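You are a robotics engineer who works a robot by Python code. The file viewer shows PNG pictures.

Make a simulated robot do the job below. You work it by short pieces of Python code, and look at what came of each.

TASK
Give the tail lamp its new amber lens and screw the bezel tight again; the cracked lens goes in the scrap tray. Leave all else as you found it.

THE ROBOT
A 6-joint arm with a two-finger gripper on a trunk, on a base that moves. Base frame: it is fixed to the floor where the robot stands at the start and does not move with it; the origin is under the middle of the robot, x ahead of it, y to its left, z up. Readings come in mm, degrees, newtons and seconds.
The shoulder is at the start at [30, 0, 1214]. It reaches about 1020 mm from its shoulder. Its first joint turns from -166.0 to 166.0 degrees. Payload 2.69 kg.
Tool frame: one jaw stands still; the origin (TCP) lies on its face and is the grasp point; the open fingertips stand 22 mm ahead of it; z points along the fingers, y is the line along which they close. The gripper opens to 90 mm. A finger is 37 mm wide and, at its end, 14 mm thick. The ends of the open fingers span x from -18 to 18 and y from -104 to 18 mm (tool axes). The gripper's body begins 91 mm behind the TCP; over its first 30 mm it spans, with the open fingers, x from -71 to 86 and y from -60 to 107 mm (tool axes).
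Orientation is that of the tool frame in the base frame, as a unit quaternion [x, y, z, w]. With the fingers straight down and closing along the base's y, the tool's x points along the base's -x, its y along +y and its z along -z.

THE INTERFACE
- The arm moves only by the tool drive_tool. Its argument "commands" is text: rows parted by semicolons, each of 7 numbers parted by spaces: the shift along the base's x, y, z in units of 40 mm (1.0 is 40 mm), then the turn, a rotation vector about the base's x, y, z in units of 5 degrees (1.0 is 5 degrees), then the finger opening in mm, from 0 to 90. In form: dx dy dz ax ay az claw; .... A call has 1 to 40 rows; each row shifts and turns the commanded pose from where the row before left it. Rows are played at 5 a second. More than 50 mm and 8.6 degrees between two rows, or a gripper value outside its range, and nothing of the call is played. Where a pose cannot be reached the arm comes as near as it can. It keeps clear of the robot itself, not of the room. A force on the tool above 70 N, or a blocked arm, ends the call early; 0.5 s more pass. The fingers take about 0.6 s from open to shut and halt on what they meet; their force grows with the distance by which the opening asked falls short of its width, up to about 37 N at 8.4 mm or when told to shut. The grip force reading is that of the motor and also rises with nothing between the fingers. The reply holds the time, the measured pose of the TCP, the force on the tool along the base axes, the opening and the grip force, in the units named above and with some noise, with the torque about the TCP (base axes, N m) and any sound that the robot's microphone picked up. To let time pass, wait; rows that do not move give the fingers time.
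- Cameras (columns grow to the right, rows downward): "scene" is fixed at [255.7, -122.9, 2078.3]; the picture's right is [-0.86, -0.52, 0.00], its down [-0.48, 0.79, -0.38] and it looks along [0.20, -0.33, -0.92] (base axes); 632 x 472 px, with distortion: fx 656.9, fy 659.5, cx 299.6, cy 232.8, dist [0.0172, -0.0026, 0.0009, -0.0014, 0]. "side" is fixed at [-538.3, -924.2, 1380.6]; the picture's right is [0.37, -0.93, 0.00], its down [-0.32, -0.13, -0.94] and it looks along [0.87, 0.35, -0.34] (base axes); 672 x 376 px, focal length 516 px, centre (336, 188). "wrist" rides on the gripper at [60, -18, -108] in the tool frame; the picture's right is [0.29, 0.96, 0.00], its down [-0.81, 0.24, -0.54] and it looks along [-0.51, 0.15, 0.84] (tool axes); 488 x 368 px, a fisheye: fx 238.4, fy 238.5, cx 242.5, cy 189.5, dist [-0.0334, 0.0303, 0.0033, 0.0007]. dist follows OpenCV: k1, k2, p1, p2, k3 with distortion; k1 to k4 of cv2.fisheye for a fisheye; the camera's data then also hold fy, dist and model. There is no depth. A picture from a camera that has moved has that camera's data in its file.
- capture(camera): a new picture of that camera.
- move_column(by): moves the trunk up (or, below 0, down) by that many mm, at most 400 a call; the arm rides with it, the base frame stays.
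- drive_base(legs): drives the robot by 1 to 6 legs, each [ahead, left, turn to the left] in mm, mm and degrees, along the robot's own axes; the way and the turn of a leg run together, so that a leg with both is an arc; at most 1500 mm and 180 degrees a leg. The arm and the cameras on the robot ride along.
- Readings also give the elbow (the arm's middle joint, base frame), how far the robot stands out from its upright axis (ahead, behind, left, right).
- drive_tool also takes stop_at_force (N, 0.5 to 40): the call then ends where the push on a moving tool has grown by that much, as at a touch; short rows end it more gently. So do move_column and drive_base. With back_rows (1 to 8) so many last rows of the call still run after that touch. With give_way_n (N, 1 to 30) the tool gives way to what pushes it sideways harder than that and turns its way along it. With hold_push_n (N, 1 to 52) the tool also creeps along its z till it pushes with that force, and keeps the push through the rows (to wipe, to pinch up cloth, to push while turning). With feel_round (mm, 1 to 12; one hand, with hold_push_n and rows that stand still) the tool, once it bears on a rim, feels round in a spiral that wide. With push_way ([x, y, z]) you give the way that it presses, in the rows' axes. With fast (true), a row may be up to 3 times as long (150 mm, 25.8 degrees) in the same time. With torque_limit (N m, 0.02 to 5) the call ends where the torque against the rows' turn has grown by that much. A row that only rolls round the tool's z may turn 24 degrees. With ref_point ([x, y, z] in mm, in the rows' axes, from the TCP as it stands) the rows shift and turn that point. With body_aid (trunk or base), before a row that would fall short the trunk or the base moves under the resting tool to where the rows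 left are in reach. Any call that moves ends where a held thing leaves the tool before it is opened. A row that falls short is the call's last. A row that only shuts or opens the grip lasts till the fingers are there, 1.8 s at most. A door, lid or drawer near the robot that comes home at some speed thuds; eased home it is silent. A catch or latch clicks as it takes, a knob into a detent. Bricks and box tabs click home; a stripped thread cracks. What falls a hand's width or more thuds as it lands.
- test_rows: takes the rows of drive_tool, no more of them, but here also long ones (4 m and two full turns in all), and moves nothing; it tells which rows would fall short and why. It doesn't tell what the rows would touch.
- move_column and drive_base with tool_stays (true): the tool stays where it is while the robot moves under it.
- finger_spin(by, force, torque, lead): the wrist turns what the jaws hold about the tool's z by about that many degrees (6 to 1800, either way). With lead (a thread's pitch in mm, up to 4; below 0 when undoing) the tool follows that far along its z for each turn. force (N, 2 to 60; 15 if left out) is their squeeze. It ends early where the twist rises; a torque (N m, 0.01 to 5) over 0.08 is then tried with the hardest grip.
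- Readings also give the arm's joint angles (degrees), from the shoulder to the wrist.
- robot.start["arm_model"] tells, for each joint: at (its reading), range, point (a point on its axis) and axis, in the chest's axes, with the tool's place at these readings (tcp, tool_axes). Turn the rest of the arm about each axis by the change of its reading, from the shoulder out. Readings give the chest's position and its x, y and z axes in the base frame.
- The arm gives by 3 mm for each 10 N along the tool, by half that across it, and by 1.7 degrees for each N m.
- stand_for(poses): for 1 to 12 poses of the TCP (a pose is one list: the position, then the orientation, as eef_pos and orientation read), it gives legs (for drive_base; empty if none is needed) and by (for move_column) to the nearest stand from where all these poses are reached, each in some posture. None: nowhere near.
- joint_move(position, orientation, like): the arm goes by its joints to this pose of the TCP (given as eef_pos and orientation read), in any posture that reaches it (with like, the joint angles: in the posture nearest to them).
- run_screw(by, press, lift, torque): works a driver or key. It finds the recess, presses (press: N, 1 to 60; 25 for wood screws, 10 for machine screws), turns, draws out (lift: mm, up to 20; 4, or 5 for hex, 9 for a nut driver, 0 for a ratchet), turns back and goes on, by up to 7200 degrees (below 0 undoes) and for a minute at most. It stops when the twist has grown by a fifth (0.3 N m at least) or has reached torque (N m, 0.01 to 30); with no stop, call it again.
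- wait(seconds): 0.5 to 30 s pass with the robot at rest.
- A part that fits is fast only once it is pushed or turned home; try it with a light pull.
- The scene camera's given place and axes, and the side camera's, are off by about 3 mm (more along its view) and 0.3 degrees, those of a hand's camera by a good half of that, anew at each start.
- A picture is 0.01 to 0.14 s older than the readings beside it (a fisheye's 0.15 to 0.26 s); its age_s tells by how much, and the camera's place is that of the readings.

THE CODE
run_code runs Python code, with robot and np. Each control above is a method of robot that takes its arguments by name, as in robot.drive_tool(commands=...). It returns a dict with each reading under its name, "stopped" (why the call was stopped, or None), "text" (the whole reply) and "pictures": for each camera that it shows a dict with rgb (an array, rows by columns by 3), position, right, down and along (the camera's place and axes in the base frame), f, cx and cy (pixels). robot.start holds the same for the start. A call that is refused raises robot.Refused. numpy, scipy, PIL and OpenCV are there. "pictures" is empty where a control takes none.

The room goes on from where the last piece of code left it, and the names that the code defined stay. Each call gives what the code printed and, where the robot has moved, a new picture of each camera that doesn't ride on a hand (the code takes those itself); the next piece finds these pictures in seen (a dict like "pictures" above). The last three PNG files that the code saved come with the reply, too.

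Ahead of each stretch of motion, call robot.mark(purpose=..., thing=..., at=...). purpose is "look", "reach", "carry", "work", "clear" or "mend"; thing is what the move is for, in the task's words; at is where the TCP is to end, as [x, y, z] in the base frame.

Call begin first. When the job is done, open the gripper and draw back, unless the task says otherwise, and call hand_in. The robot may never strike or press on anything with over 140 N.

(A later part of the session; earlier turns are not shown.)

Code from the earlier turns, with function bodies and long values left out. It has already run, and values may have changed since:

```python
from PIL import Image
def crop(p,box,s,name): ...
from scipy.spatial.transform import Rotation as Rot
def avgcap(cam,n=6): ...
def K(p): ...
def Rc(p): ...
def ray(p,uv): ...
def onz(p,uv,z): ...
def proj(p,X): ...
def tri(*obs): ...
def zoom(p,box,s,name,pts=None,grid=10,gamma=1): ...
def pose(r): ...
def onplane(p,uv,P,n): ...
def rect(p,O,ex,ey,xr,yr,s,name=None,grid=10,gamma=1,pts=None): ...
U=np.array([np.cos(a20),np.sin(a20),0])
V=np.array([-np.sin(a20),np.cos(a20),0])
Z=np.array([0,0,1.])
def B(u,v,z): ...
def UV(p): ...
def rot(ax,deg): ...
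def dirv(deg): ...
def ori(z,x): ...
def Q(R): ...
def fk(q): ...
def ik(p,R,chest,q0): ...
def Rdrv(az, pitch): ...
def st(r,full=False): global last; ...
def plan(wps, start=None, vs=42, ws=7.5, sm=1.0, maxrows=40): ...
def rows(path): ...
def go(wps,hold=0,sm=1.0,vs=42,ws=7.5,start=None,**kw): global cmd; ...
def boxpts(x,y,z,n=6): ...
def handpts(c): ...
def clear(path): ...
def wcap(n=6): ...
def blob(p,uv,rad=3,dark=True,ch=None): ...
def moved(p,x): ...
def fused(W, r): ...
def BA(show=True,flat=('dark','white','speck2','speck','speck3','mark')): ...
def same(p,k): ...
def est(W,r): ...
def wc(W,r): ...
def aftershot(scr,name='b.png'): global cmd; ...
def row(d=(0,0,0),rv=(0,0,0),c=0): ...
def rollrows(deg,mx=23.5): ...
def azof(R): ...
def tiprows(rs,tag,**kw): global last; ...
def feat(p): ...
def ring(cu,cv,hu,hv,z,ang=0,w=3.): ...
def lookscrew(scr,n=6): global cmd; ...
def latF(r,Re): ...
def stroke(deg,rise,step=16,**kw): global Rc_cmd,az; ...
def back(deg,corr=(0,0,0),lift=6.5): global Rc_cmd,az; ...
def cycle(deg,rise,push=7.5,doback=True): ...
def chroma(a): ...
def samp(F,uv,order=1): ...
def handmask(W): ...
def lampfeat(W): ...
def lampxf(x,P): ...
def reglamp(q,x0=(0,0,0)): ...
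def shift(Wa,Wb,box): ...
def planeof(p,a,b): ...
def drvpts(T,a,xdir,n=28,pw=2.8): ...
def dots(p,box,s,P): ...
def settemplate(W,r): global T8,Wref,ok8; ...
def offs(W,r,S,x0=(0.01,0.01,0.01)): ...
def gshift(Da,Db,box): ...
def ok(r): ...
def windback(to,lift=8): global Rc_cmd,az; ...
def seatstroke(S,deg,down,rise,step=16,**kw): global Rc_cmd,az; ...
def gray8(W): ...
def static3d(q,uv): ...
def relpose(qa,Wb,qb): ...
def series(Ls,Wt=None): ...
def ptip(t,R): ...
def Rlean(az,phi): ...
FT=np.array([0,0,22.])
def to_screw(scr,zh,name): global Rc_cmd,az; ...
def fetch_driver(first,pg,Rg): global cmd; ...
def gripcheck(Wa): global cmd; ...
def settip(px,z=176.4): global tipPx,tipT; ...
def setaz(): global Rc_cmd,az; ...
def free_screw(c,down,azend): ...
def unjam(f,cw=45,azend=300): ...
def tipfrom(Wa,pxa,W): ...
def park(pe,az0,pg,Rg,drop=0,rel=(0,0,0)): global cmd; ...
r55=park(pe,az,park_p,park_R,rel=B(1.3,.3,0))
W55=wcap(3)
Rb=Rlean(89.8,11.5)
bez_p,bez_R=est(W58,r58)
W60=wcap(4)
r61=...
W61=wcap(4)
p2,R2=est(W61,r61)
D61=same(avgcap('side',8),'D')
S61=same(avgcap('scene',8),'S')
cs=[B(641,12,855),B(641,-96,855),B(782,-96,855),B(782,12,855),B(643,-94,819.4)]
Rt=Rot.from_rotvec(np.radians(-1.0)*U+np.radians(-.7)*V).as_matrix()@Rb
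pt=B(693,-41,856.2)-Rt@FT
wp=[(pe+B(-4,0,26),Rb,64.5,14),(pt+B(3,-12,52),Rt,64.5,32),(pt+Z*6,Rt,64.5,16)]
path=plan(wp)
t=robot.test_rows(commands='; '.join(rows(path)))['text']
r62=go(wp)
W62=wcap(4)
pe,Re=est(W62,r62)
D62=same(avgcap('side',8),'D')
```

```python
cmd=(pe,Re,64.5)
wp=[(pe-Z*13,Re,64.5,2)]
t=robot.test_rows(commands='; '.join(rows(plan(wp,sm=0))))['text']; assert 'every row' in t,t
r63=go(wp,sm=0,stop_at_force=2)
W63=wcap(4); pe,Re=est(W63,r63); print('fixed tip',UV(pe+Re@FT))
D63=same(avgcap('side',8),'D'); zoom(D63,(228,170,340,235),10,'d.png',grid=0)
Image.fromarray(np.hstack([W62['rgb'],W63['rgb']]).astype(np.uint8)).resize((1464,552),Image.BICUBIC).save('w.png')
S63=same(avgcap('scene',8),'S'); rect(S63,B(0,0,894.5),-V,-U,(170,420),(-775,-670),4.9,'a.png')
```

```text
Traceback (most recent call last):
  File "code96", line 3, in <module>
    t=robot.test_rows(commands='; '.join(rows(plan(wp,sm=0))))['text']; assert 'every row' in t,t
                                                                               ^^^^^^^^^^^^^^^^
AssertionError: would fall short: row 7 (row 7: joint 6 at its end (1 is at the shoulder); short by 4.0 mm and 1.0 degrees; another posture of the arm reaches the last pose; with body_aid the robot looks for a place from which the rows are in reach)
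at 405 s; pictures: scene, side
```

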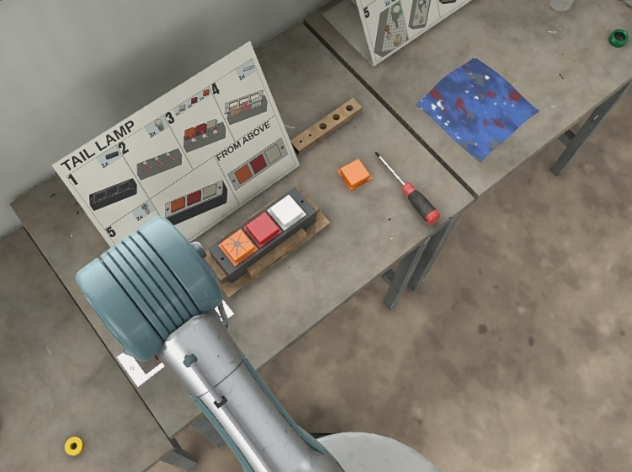

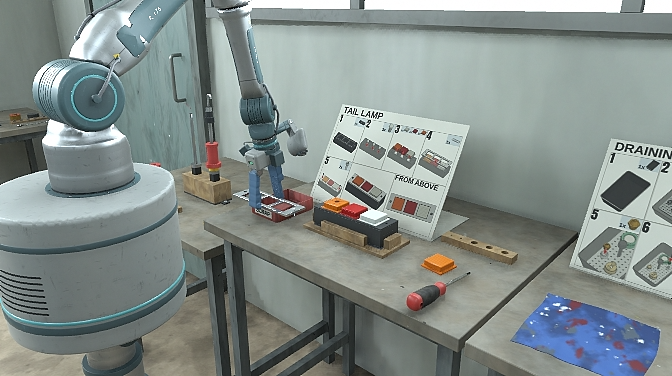

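```python
print(robot.start['arm_model'])
r63=st(robot.move_column(by=-13,stop_at_force=2),full=True)
W63=wcap(4); pe,Re=est(W63,r63); print('fixed tip',UV(pe+Re@FT))
D63=same(avgcap('side',8),'D'); zoom(D63,(228,170,340,235),10,'d.png',grid=0)
Image.fromarray(np.hstack([W62['rgb'],W63['rgb']]).astype(np.uint8)).resize((1464,552),Image.BICUBIC).save('w.png')
S63=same(avgcap('scene',8),'S'); rect(S63,B(0,0,894.5),-V,-U,(170,420),(-775,-670),4.9,'a.png')
```

```text
{'at': [56.34, 18.91, 0.0, 127.35, -0.1, 33.64, -56.24], 'range': [[-164.0, 164.0], [-84.0, 118.0], [0.0, 0.0], [2.0, 147.0], [-164.0, 164.0], [-115.0, 115.0], [-172.0, 172.0]], 'point': [[28.4, 1.8, -172.4], [28.1, 2.1, 0.7], [49.8, -30.5, 115.9], [121.1, -137.8, 372.0], [176.4, -220.7, 294.6], [255.1, -338.8, 83.2], [255.2, -339.0, 13.2]], 'axis': [[0.0015, -0.0017, -1.0], [0.8323, 0.5543, 0.0003], [0.0, 0.0, 0.0], [0.8323, 0.5543, 0.0003], [0.3092, -0.4638, -0.8303], [0.8316, 0.5554, -0.0006], [0.0017, -0.0037, -1.0]], 'slides': [False, False, False, False, False, False, False], 'tcp': [255.5, -339.6, -154.8], 'tool_axes': [[-1.0, 0.0004, -0.0017], [0.0004, 1.0, -0.0037], [0.0017, -0.0037, -1.0]]}
t 406.2 uvz [688.37 -40.51 878.9 ] z [ 0.198 -0.015 -0.98 ] x [-0.002  1.    -0.015] F [ 2.2  -0.48  6.1 ] T [-0.01  0.25 -0.01] w 68.1 ff 15.2 stop the force on the tool changed by as much as was asked; the commanded pose is now the measured one
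    t: 406.2
    eef_pos: [633.0, -273.5, 878.9]
    orientation: [0.814, 0.572, 0.051, 0.086]
    contact_force: [1.9, -1.2, 6.1]
    ft_torque: [0.08, 0.24, -0.01]
    gripper_width: 68.1
    finger_force: 15.2
    joint angles: [18.3, 44.4, 0.0, 123.2, -66.2, 1.3, 157.4]
    elbow: [473.2, -215.6, 1472.2]
    trunk travel left (down, up): [-277.0, 263.0]
    robot x, y, heading: [148.3, -117.8, -0.2]
    stands out: [577.0, 270.0, 270.0, 270.0]
    chest position: [150.3, -117.9, 1208.7]
    chest axes: [[1.0, -0.0022, -0.0031], [0.0022, 1.0, 0.0009], [0.0031, -0.001, 1.0]]
    stopped: the force on the tool changed by as much as was asked; the commanded pose is now the measured one
fixed tip [692.35 -40.52 857.04]
at 406 s; pictures: scene, side, d.png, w.png, a.png
```

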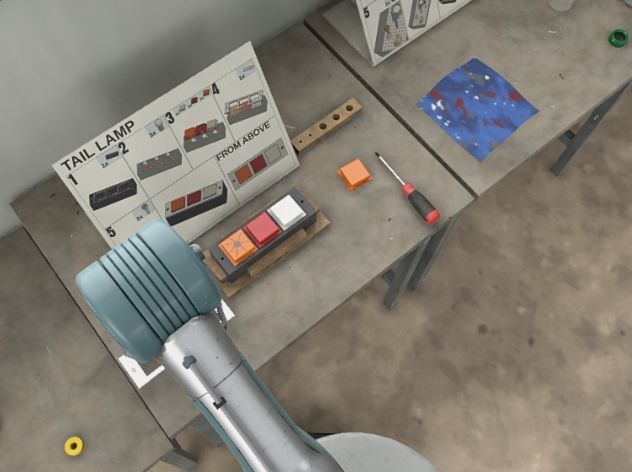

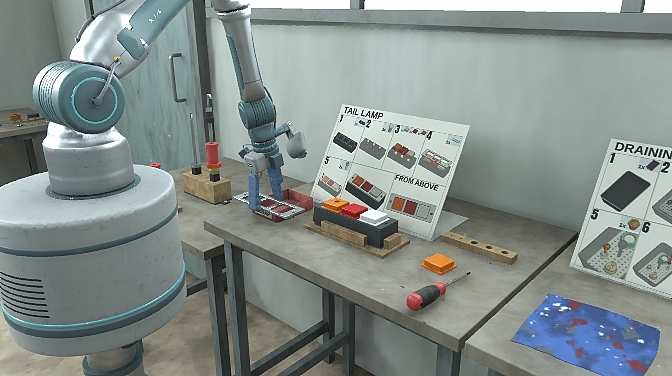

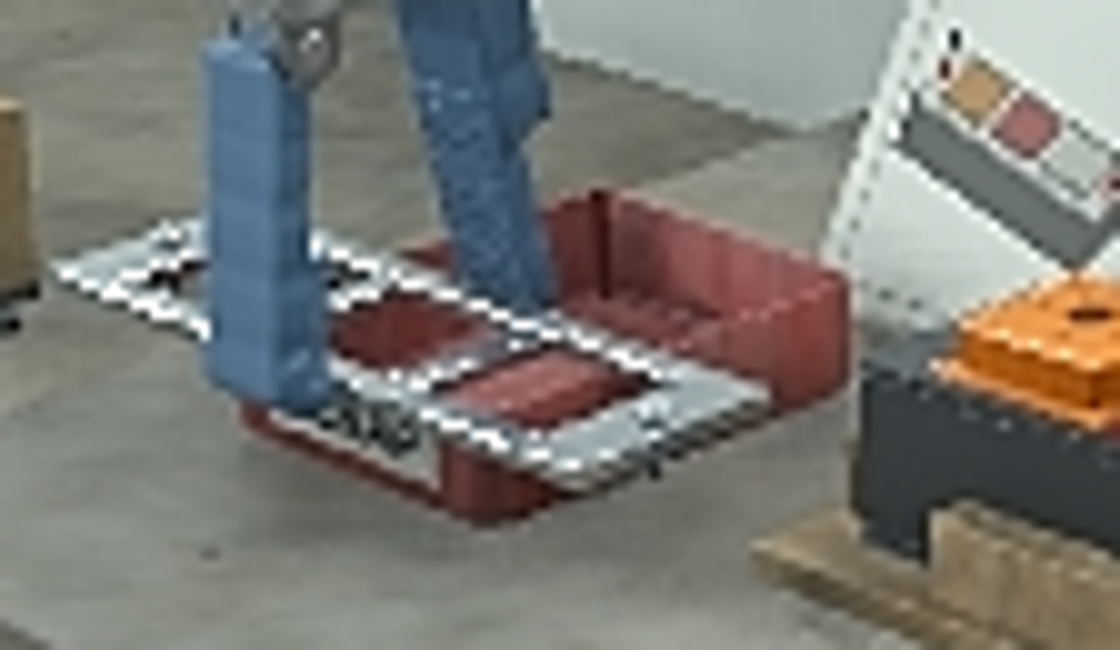

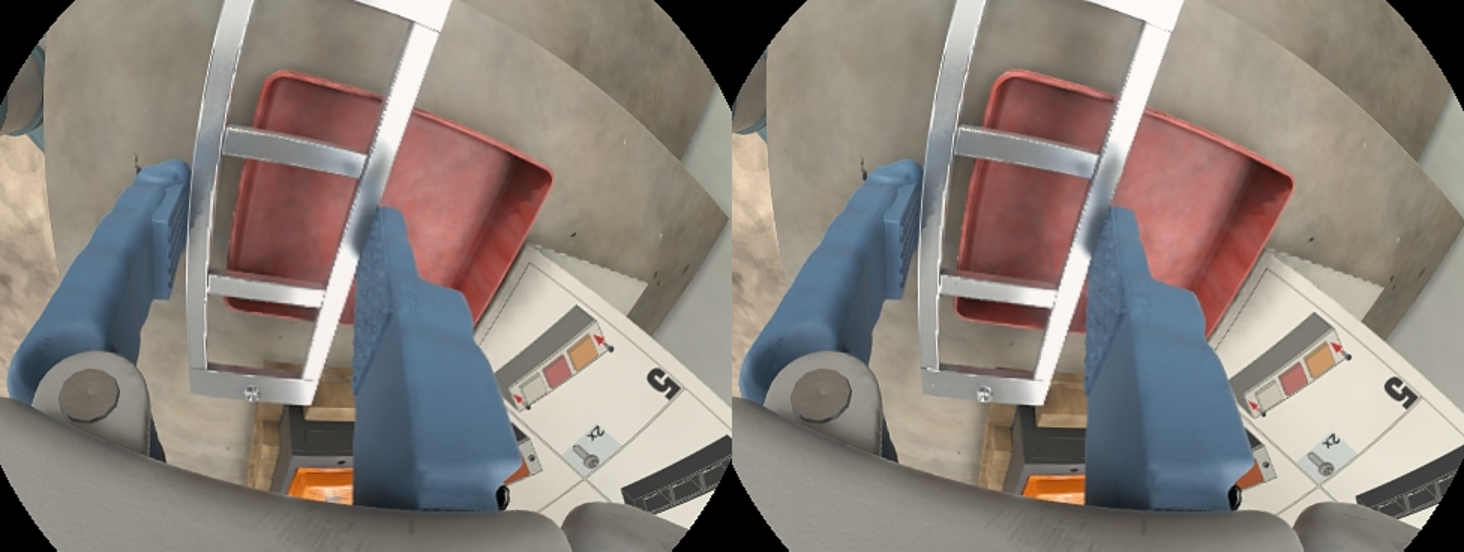

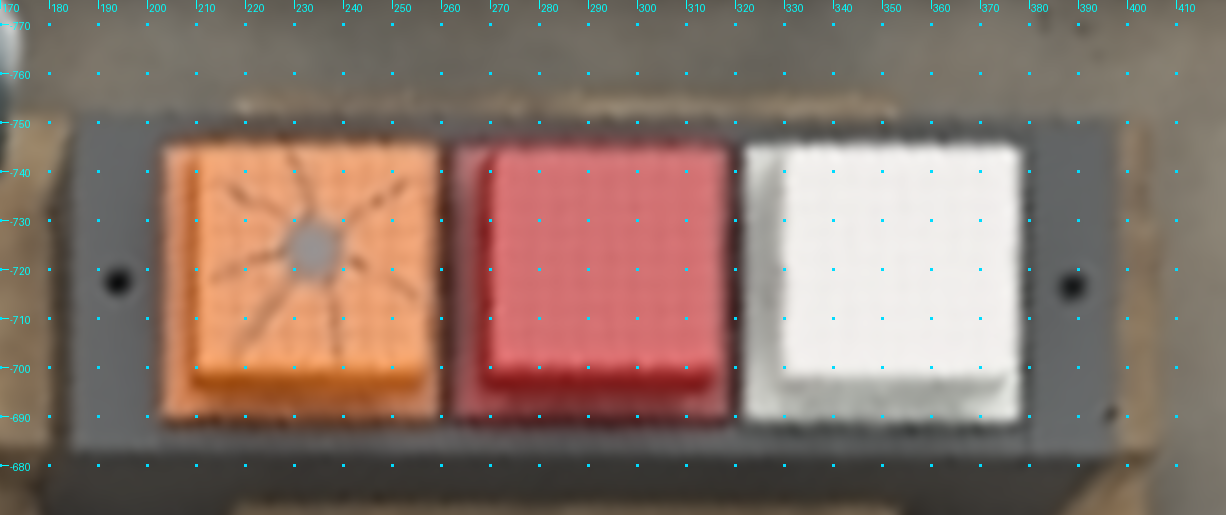

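```python
tray_p,tray_R=pe,Re
rect(S63,B(0,0,835),-V,-U,(495,585),(-770,-680),8,'a.png')
def lenspts(c,yaw,zt,a=24,b=28,h=13.5,hf=2):
    out=[]
    ca,sa=np.cos(np.radians(yaw)),np.sin(np.radians(yaw))
    for r_,z in ((a,zt),(a,zt-h),(b,zt-h),(b,zt-h-hf)):
        for sx,sy in ((1,1),(1,-1),(-1,-1),(-1,1)):
            out.append(B(c[0]+r_*(sx*ca-sy*sa),c[1]+r_*(sx*sa+sy*ca),z))
    return np.array(out)
q=wc(W55,r55); zoom(W55,(128,72,208,122),14,'w.png',grid=0,pts=proj(q,lenspts((722,-539),-8.5,835)))
q=wc(W62,r62); zoom(W62,(165,260,245,340),11,'d.png',grid=0,pts=proj(q,lenspts((722.3,-233.5),0,894.5)))
```

```text
at 406 s; pictures: a.png, w.png, d.png
```

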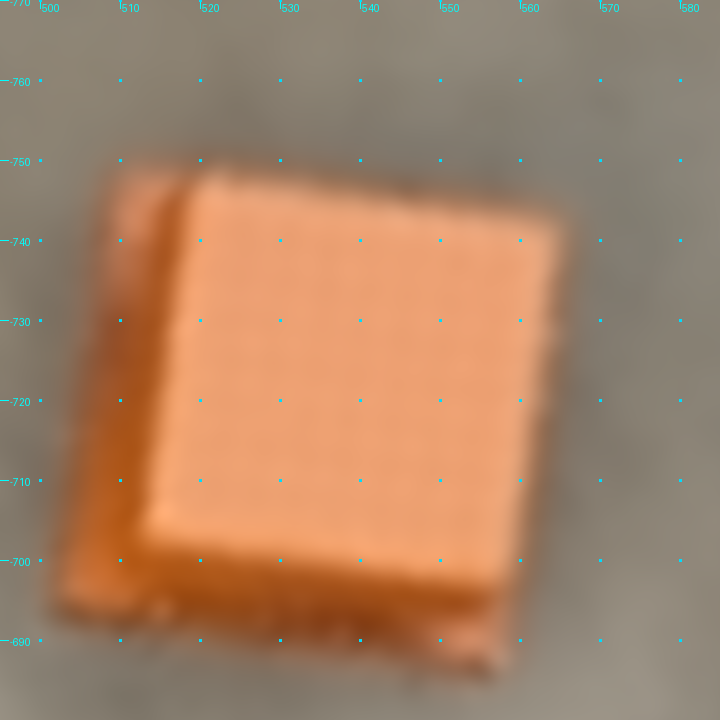

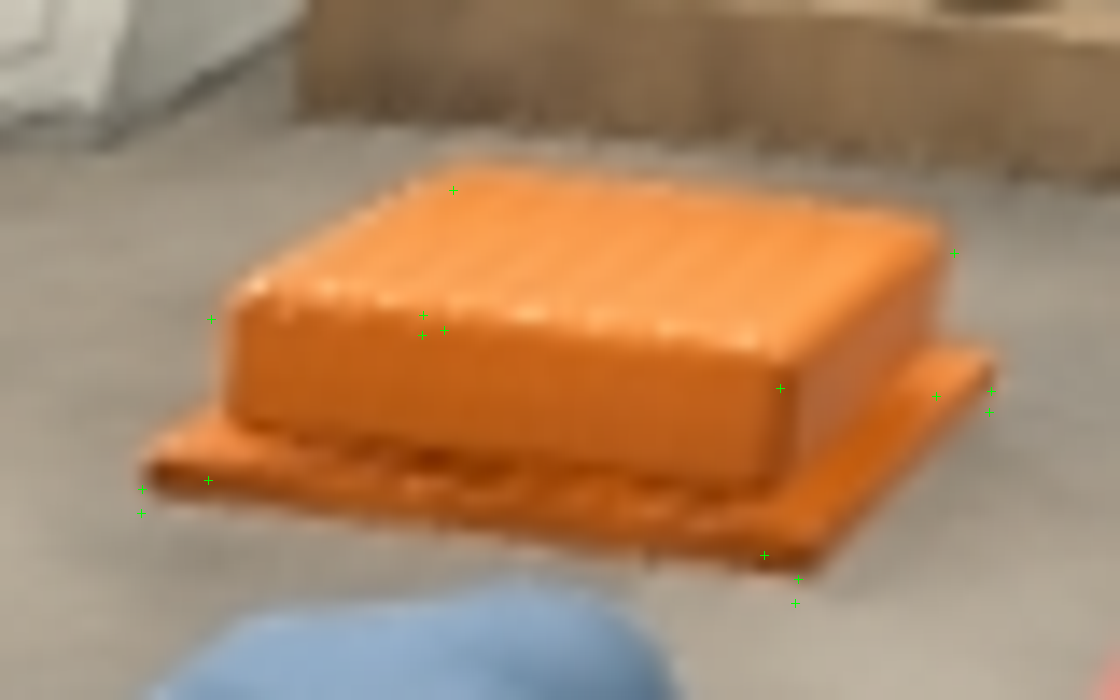

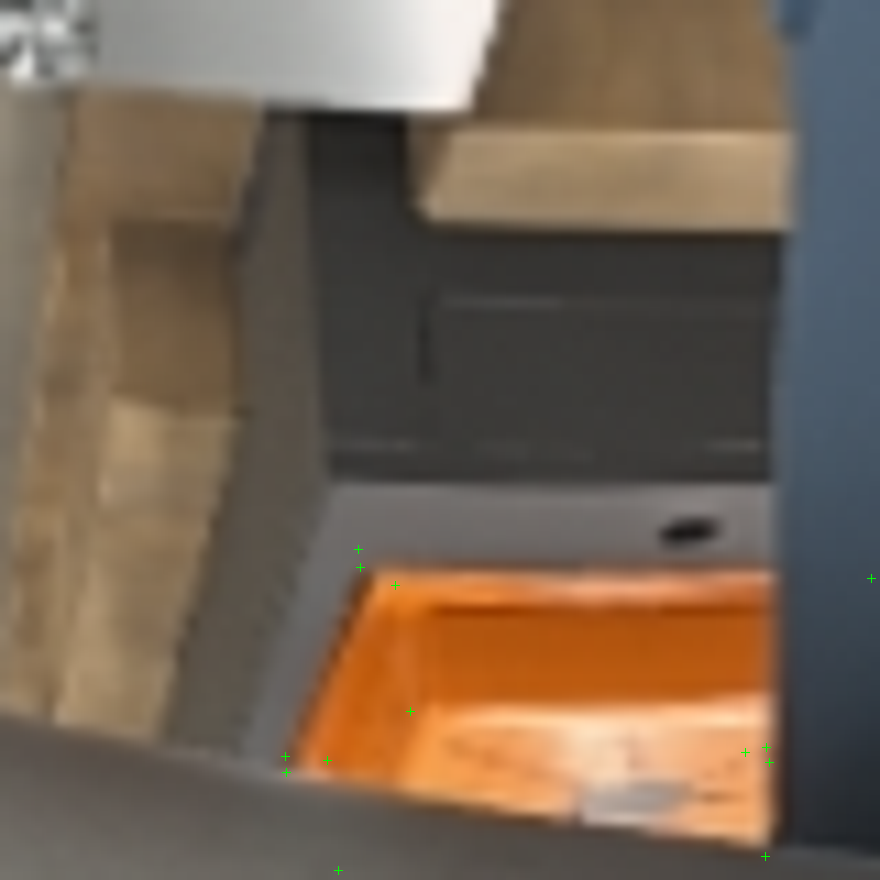

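```python
robot.mark(purpose='clear',thing='bezel',at=list(tray_p+Z*30))
r=st(robot.drive_tool(commands='; '.join([row(Z*.5,c=69),row(Z*.3+U*.5,c=73),row(U*1.5+Z*.5,c=78)])))
W64=wcap(3); r64=r; pe,Re=est(W64,r); cmd=(pe,Re,78); print(UV(pe+Re@FT))
Rl=Rlean(89.8,6.5); pl=B(750.5,-233.7,902)-Rl@FT
wp=[(pe+B(4,0,22),Re,78,14),(B(712,-80,955),Rl,70),(pl+B(-4,18,22),Rl,58),(pl,Rl,58,18)]
path=plan(wp); print(clear(path)); t=robot.test_rows(commands='; '.join(rows(path)))['text']; assert 'every row' in t,t
assert np.linalg.norm(r['contact_force'])<2.5
robot.mark(purpose='reach',thing='cracked lens',at=list(pl-Z*18))
r65=go(wp,hold=1); W65=wcap(4); q65=wc(W65,r65); pe,Re=est(W65,r65); print('fixed tip',UV(pe+Re@FT))
rect(q65,B(0,0,894.5),-V,-U,(170,330),(-775,-670),7,'a.png',gamma=1)
Image.fromarray(np.hstack([W64['rgb'],W65['rgb']]).astype(np.uint8)).resize((1464,552),Image.BICUBIC).save('w.png')
```

```text
t 408.2 uvz [691.37 -39.41 879.6 ] z [ 0.205 -0.012 -0.979] x [-0.002  1.    -0.013] F [ 0.68 -0.71  0.2 ] T [-0.01  0.01  0.03] w 77.7 ff 0.1 stop None
    joint angles: [18.3, 44.4, 0.0, 123.0, -61.8, 1.2, 152.9]
    joints allow a turn about the tool's z of: [60.0, -360.0]
[696.01 -40.02 857.62]
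[86, 86, 89, 92, 90, 85, 77, 68, 59, 50, 44, 43]
t 411.4 uvz [ 745.41 -235.24  923.7 ] z [ 0.113  0.001 -0.994] x [0.001 1.    0.001] F [-0.59 -0.43  0.4 ] T [-0.01  0.02  0.08] w 59.0 ff 0.1 stop None
    joint angles: [39.9, 45.6, 0.0, 104.1, 5.7, 24.0, 64.8]
    joints allow a turn about the tool's z of: [100.0, -240.0]
   rows 12 err [-2.6  -1.55 -0.16] [0.08 0.01 0.13]
fixed tip [ 748.17 -235.37  901.41]
at 411 s; pictures: scene, side, a.png, w.png
```

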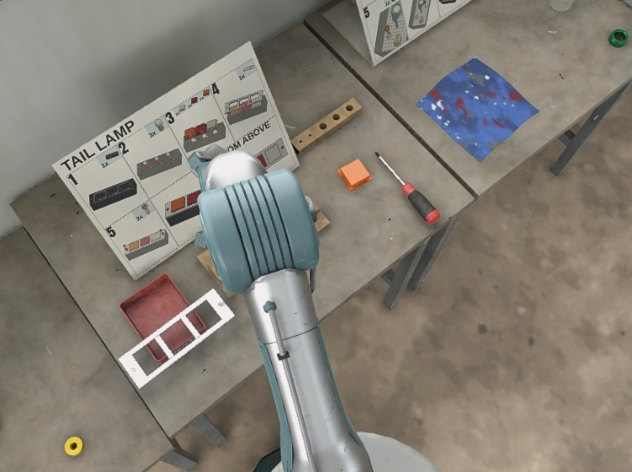

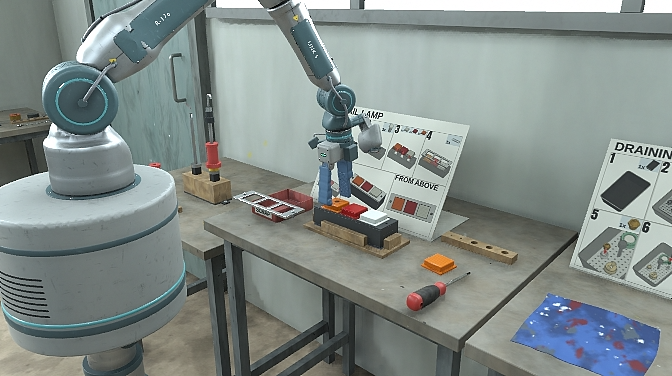

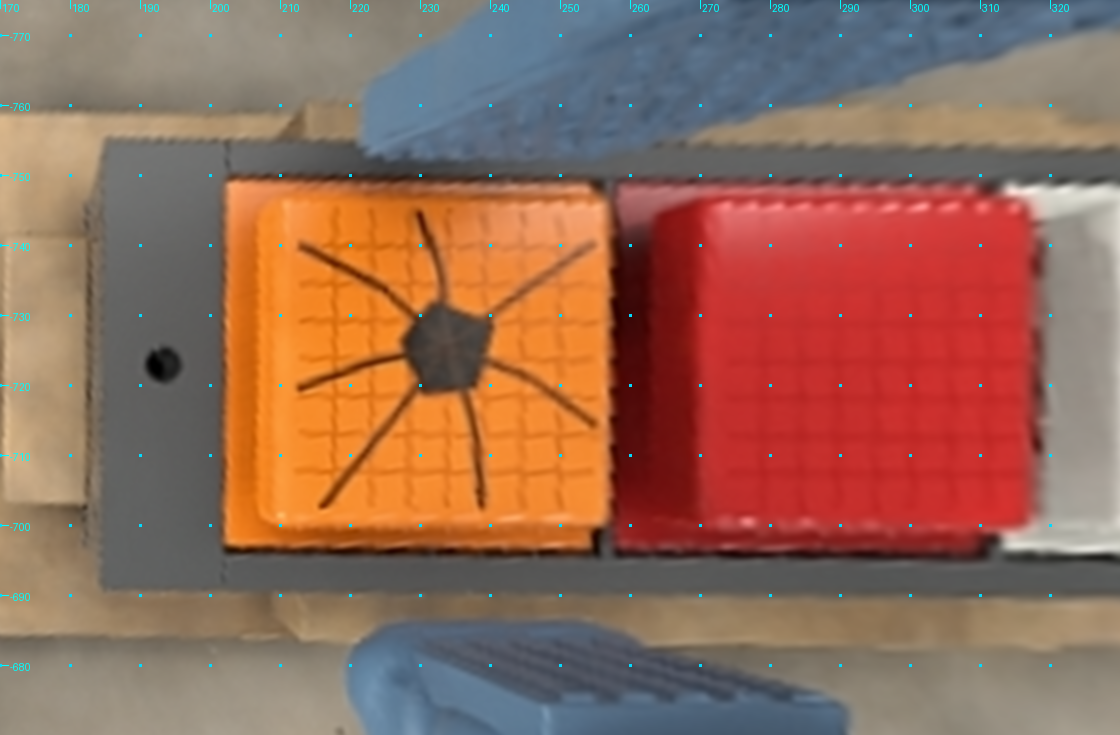

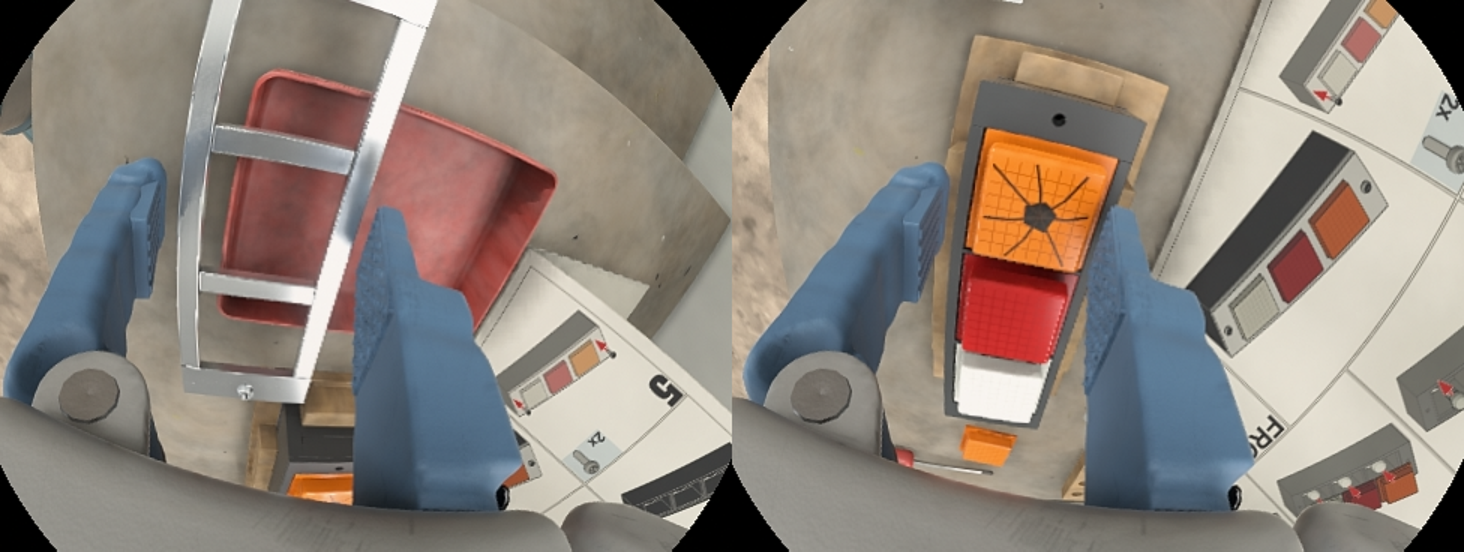

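```python
cmd=(pe,Re,58)
pg=B(747,-233.5,884.2)-Rl@FT
r=go([(pg+B(1.8,0,7),Rl,58,6),(pg,Rl,54,3)],sm=.5,hold=1)
W66=wcap(3); r66=r; pe,Re=est(W66,r); print('fixed tip',UV(pe+Re@FT))
d=pg-pe; d=B(UV(d)[0]-.3,0,UV(d)[2]); assert np.linalg.norm(d)<4 and np.linalg.norm(r['contact_force'])<6
r67=st(robot.drive_tool(commands='; '.join([row(d*.8,c=50),row(c=47),row(c=43),row(c=43),row(c=43)])))
W67=wcap(3); q67=wc(W67,r67); lens_p,lens_R=est(W67,r67); print('fixed tip',UV(lens_p+lens_R@FT))
rect(q67,B(0,0,894.5),-V,-U,(170,330),(-775,-670),7,'a.png',gamma=1)
D=same(avgcap('side',8),'D'); zoom(D,(305,180,375,225),14,'d.png',grid=0)
```

```text
t 412.9 uvz [ 745.76 -232.99  908.3 ] z [ 0.109  0.002 -0.994] x [0.007 1.    0.002] F [ 0.35 -0.09  0.  ] T [ 0.   -0.04  0.04] w 54.9 ff 0.1 stop None
    joint angles: [39.6, 47.3, 0.0, 103.8, 5.8, 22.8, 65.5]
    joints allow a turn about the tool's z of: [100.0, -240.0]
   rows 7 err [1.25 0.51 2.24] [ 0.13  0.26 -0.18]
fixed tip [ 748.21 -231.99  885.79]
t 414.5 uvz [ 745.34 -232.71  907.2 ] z [ 0.11   0.    -0.994] x [0.007 1.    0.001] F [-0.6   1.06  2.9 ] T [-0.01 -0.    0.01] w 46.8 ff 15.7 stop None
    mean force: [-0.51, 0.92, 1.54]
    joint angles: [39.6, 47.4, 0.0, 103.9, 5.5, 22.5, 65.7]
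    joints allow a turn about the tool's z of: [100.0, -240.0]
fixed tip [ 747.81 -231.82  884.64]
at 415 s; pictures: scene, side, a.png, d.png
```

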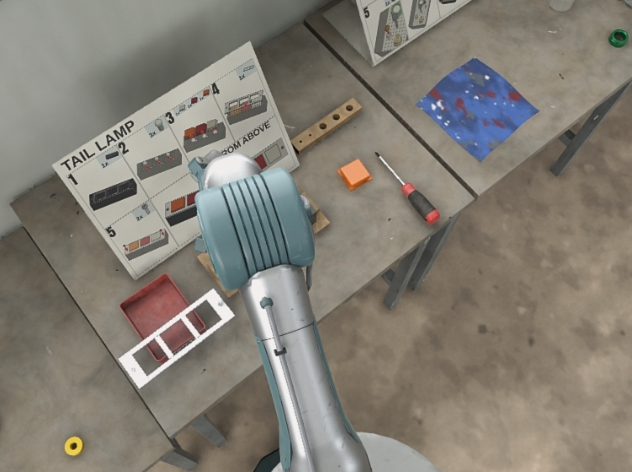

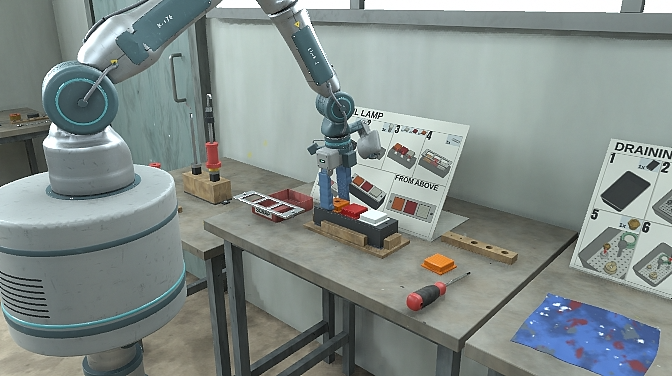

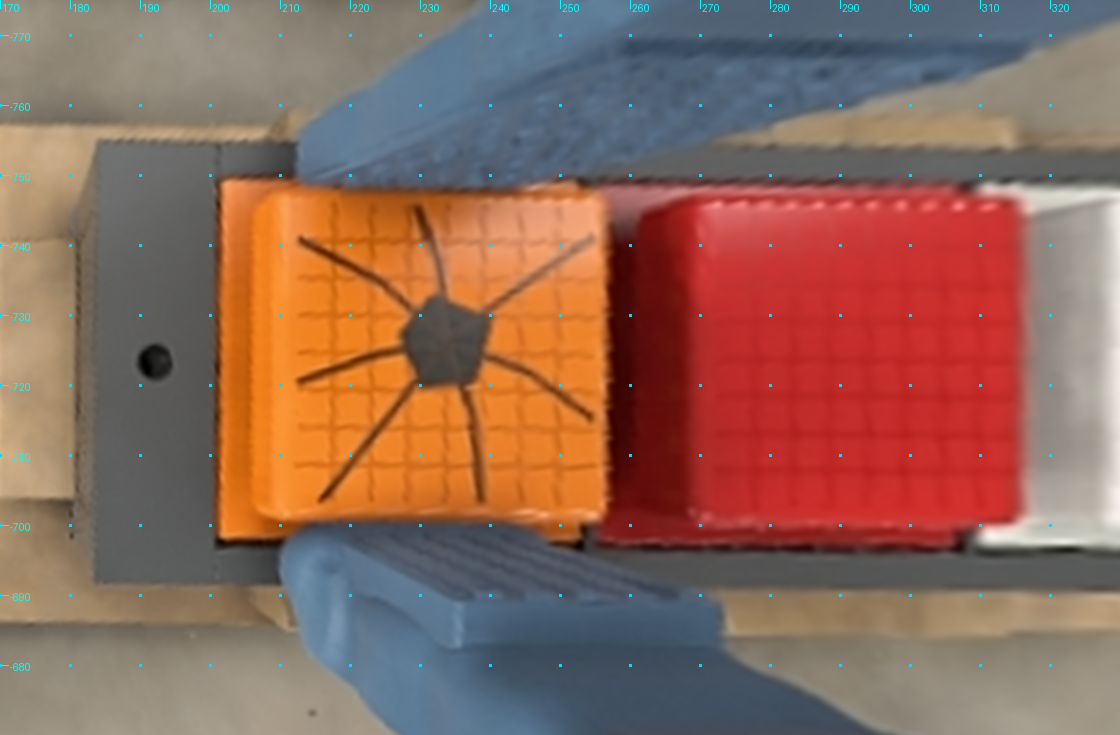

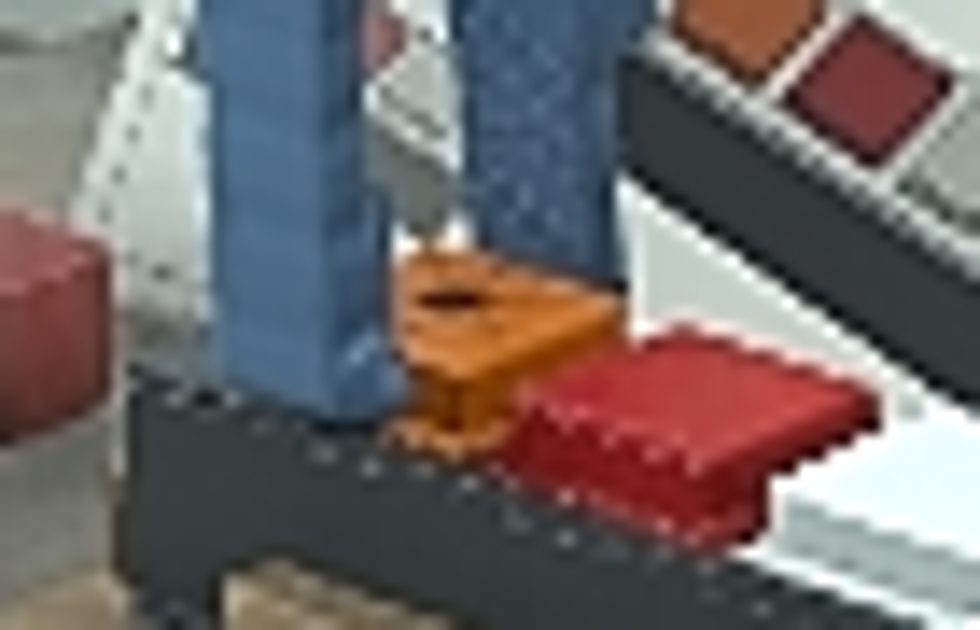

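```python
cmd=(lens_p,Rl,43)
lensT=Rl.T@(B(723.3,-233.5,879.5)-lens_p)   # middle of the lens's underside, tool frame
Rs_=Rlean(179.3,6.5); ps=B(736,-41,830)-Rs_@lensT
robot.mark(purpose='carry',thing='cracked lens',at=list(ps-Z*8))
r=go([(lens_p+Z*4,Rl,43,2),(lens_p+Z*12,Rl,43,4)],sm=0,stop_at_force=5)
W68=wcap(2); r68=r; assert not r['stopped'] and r['gripper_width']>45 and abs(r['contact_force'][2])<1.6
wp=[(lens_p+B(-8,5,40),Rl,43,20),(B(712,-130,925)-Rlean(135,6.5)@lensT,Rlean(135,6.5),43),(ps+Z*70,Rs_,43),(ps+Z*40,Rs_,43,20)]
path=plan(wp); print(clear(path)); t=robot.test_rows(commands='; '.join(rows(path)+[row(-Z*48,c=43)]))['text']; assert 'every row' in t,t
r69=go(wp); W69=wcap(3); q69=wc(W69,r69); pe,Re=est(W69,r69); print('lens',UV(pe+Re@lensT))
rect(q69,B(0,0,856),-V,-U,(-50,130),(-800,-660),5,'a.png',grid=20)
Image.fromarray(np.hstack([W68['rgb'],W69['rgb']]).astype(np.uint8)).resize((1464,552),Image.BICUBIC).save('w.png')
S=same(avgcap('scene',8),'S'); rect(S,B(0,0,882.5),-V,-U,(170,420),(-775,-670),4.9,'s.png')
```

```text
t 415.8 uvz [ 745.45 -232.14  917.8 ] z [ 0.11   0.    -0.994] x [0.007 1.    0.001] F [-0.18 -0.38 -0.1 ] T [-0.02 -0.02  0.01] w 46.8 ff 15.6 stop None
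    joint angles: [39.7, 46.1, 0.0, 104.0, 5.4, 23.6, 65.8]
    joints allow a turn about the tool's z of: [100.0, -240.0]
   rows 4 err [ 0.09 -0.34 -0.7 ] [ 0.07  0.17 -0.19]
[42, 44, 56, 60, 56, 55, 55, 58, 63, 68, 75, 93, 102, 101, 100, 94, 86, 84]
t 419.6 uvz [734.42 -19.38 896.6 ] z [ 0.001  0.116 -0.993] x [-1.     0.02   0.001] F [-0.82 -0.09 -0.2 ] T [0.03 0.01 0.02] w 46.8 ff 16.1 stop None
    joint angles: [19.7, 47.2, 0.0, 107.0, 15.1, 26.2, -12.2]
    joints allow a turn about the tool's z of: [180.0, -160.0]
   rows 17 err [-0.08 -0.46 -0.4 ] [ 0.14  0.07 -0.43]
lens [736.26 -41.34 869.89]
at 420 s; pictures: scene, side, a.png, w.png, s.png
```

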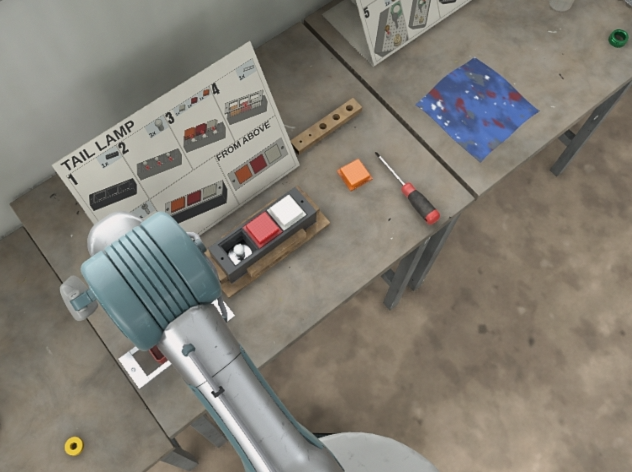

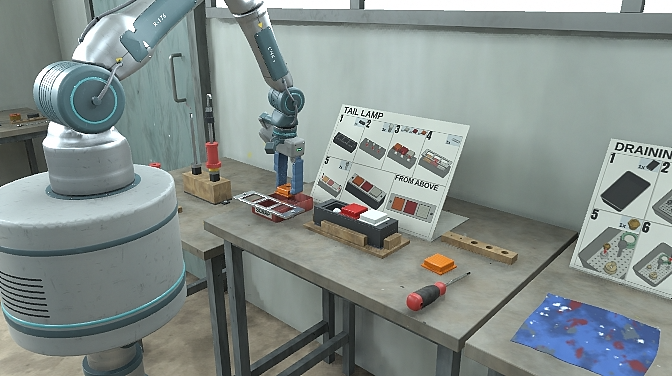

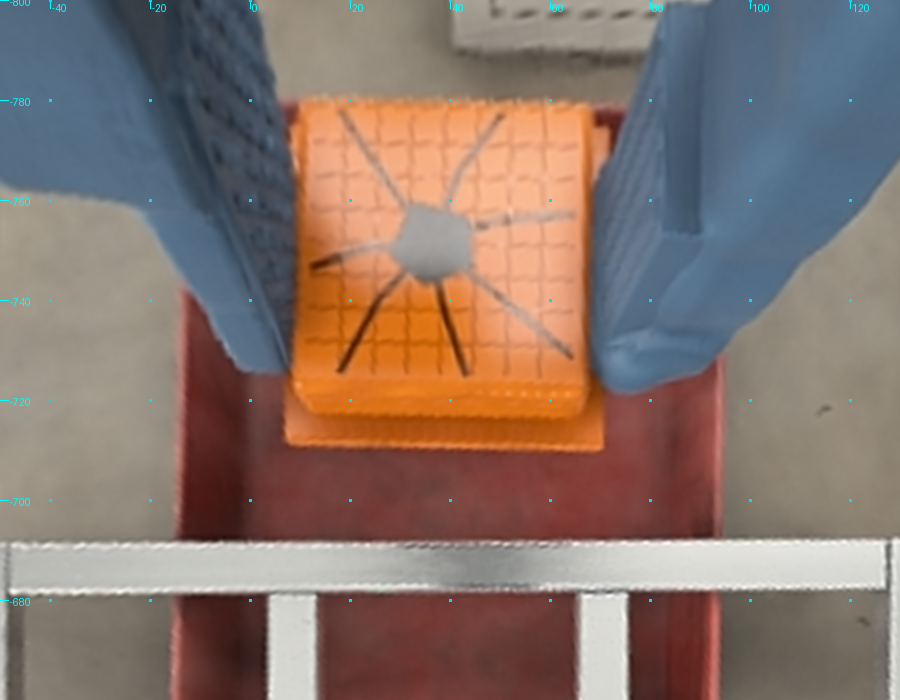

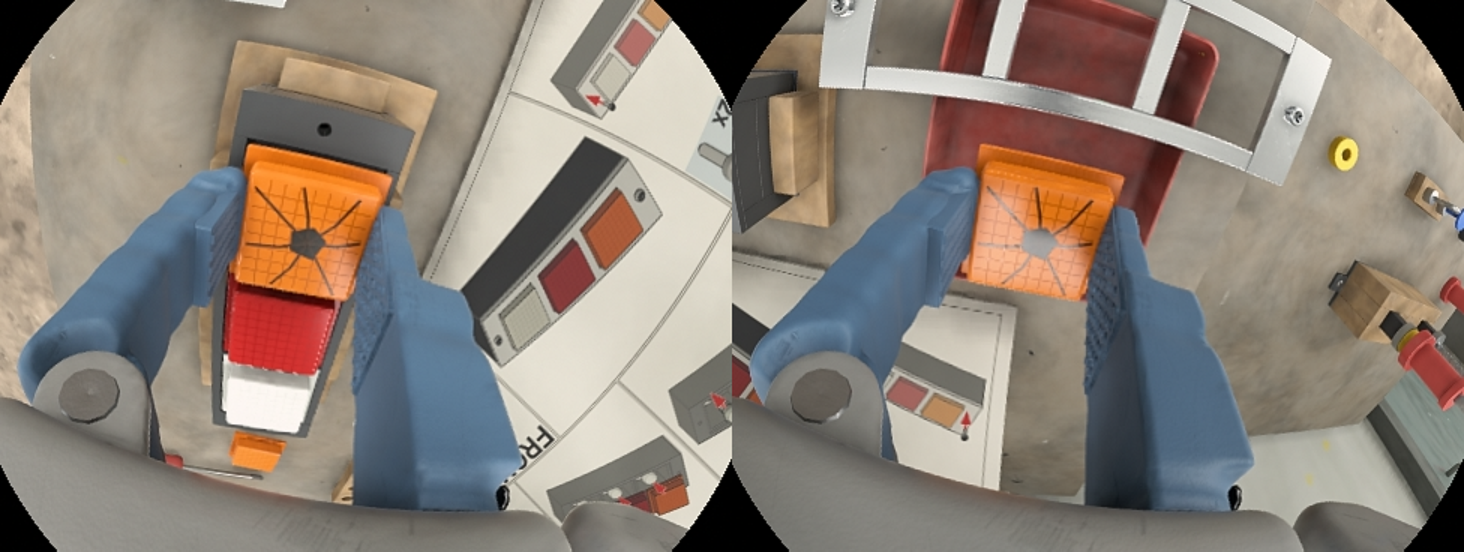

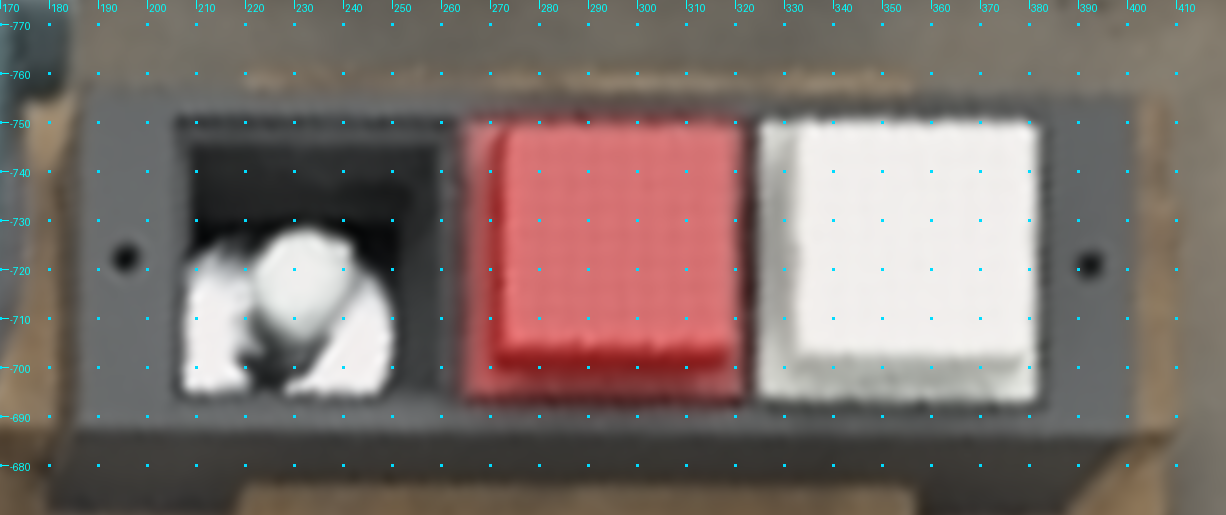

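```python
cmd=(pe,Re,43)
r=go([(pe+B(0,6.5,-12),Re,43,7)],sm=0); assert not r['stopped']
r70=st(robot.move_column(by=-42,stop_at_force=2))
W70=wcap(2); pe,Re=est(W70,r70); print('lens',UV(pe+Re@lensT)); assert r70['stopped'] and (pe+Re@lensT)[2]<826
robot.mark(purpose='clear',thing='cracked lens',at=list(pe+Z*60))
r71=st(robot.drive_tool(commands='; '.join([row(Z*.7,c=47),row(Z*.5+V*.5,c=50),row(V*1.5+Z*.5,c=54)])))
W71=wcap(2)
Image.fromarray(np.hstack([W70['rgb'],W71['rgb']]).astype(np.uint8)).resize((1464,552),Image.BICUBIC).save('w.png')
```

```text
t 420.4 uvz [733.55 -14.06 883.1 ] z [ 0.001  0.116 -0.993] x [-1.     0.02   0.001] F [-0.01  0.32 -0.9 ] T [0.   0.   0.03] w 46.8 ff 15.2 stop None
    joint angles: [19.0, 48.7, 0.0, 106.6, 15.7, 25.0, -12.3]
    joints allow a turn about the tool's z of: [180.0, -160.0]
   rows 2 err [-1.38 -1.24 -1.85] [-0.    0.03 -0.02]
t 423.0 uvz [735.38 -12.97 853.1 ] z [ 0.001  0.116 -0.993] x [-1.     0.02   0.001] F [ 0.8  -0.45  0.6 ] T [ 0.02 -0.03 -0.02] w 46.8 ff 15.8 stop the force on the tool changed by as much as was asked; the commanded pose is now the measured one
    joint angles: [18.9, 48.7, 0.0, 106.5, 15.7, 25.1, -12.2]
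    stopped: the force on the tool changed by as much as was asked; the commanded pose is now the measured one
lens [735.96 -34.57 825.84]
t 424.2 uvz [734.05 -10.47 856.  ] z [ 0.001  0.116 -0.993] x [-1.     0.018  0.001] F [ 0.38  0.14 -0.5 ] T [ 0.01  0.01 -0.01] w 54.2 ff 0.0 stop None
    joint angles: [18.8, 48.4, 0.0, 106.6, 15.7, 25.5, -12.0]
    joints allow a turn about the tool's z of: [180.0, -160.0]
at 424 s; pictures: scene, side, w.png
```

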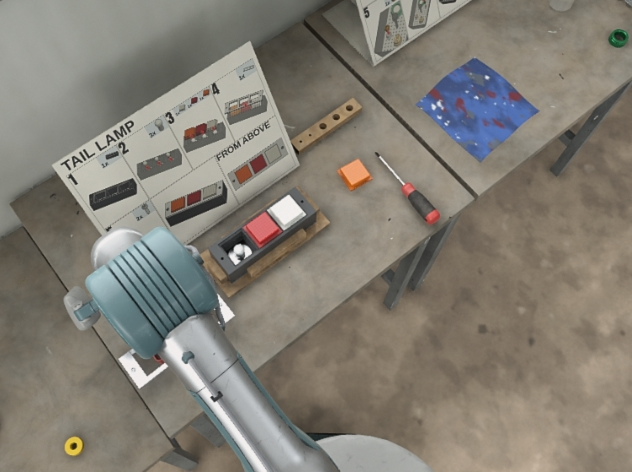

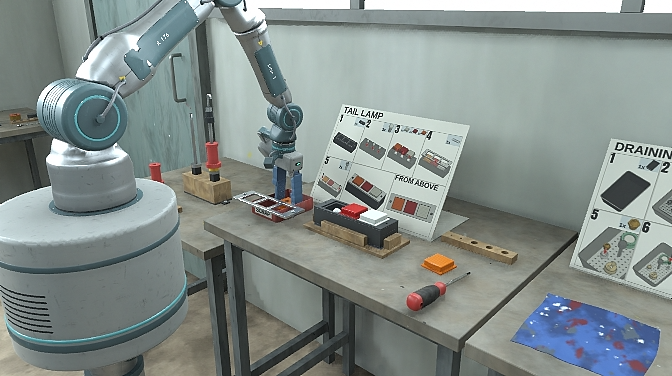

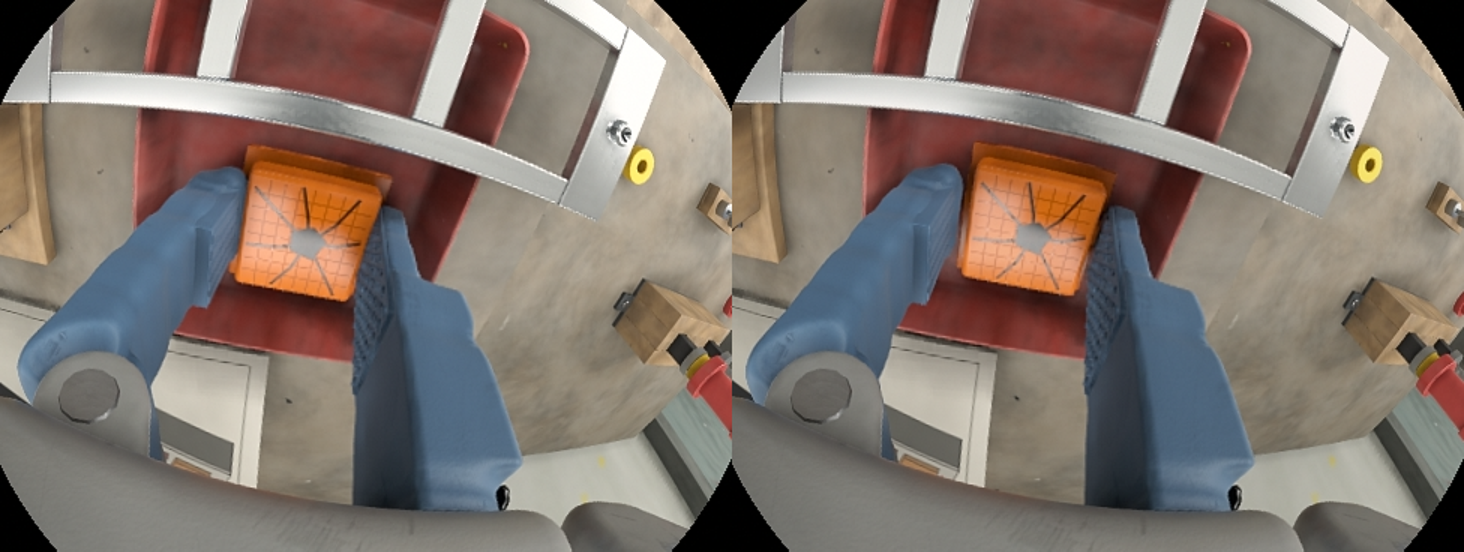

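```python
pe,Re=est(W71,r71); cmd=(pe,Re,54)
Rn=Rlean(82.6,6.5); en=dirv(-7.4); cn=B(722.5,-538.8,0)
pn=cn+en*28.5+Z*843-Rn@FT
wp=[(pe+B(0,2,62),Re,54,22),(B(725,-120,935)-Rlean(160,6.5)@FT,Rlean(160,6.5),56),(B(725,-460,935)-Rlean(100,6.5)@FT,Rlean(100,6.5),58),(pn+B(-4,4,45),Rn,58),(pn,Rn,58,20)]
path=plan(wp); print(clear(path)); t=robot.test_rows(commands='; '.join(rows(path)+[row(-Z*20,c=43)]))['text']; assert 'every row' in t,t
print(clear([(pn-Z*19,Rn,58)])); assert min(clear(path))>12
robot.mark(purpose='reach',thing='new amber lens',at=list(pn-Z*19))
r72=go(wp,hold=1); W72=wcap(4); q72=wc(W72,r72); pe,Re=est(W72,r72); print('fixed tip',UV(pe+Re@FT))
tn=np.cross(Z,en); print((pe+Re@FT-cn)@en,(pe+Re@FT-cn)@tn)
rect(q72,cn+Z*834.5,-tn,-en,(-60,60),(-50,50),7,'a.png')
Image.fromarray(W72['rgb'].astype(np.uint8)).resize((976,736),Image.BICUBIC).save('w.png')
```

```text
[67, 68, 74, 85, 96, 103, 110, 100, 89, 80, 74, 69, 66, 66, 67, 75, 69, 47, 34, 28, 25, 24]
[23]
t 428.8 uvz [ 749.76 -542.8   864.5 ] z [ 0.111 -0.017 -0.994] x [ 0.126  0.992 -0.003] F [0.2  0.61 1.1 ] T [-0.02  0.02  0.  ] w 57.0 ff 0.1 stop None
    joint angles: [63.4, 66.4, 0.0, 61.7, 5.2, 46.5, 50.3]
    joints allow a turn about the tool's z of: [120.0, -220.0]
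   rows 22 err [ 1.47 -0.65 -0.36] [-0.18  0.05  0.18]
fixed tip [ 751.61 -543.05  842.6 ]
29.412403187909305 -0.46228939829902393
at 429 s; pictures: scene, side, a.png, w.png
```

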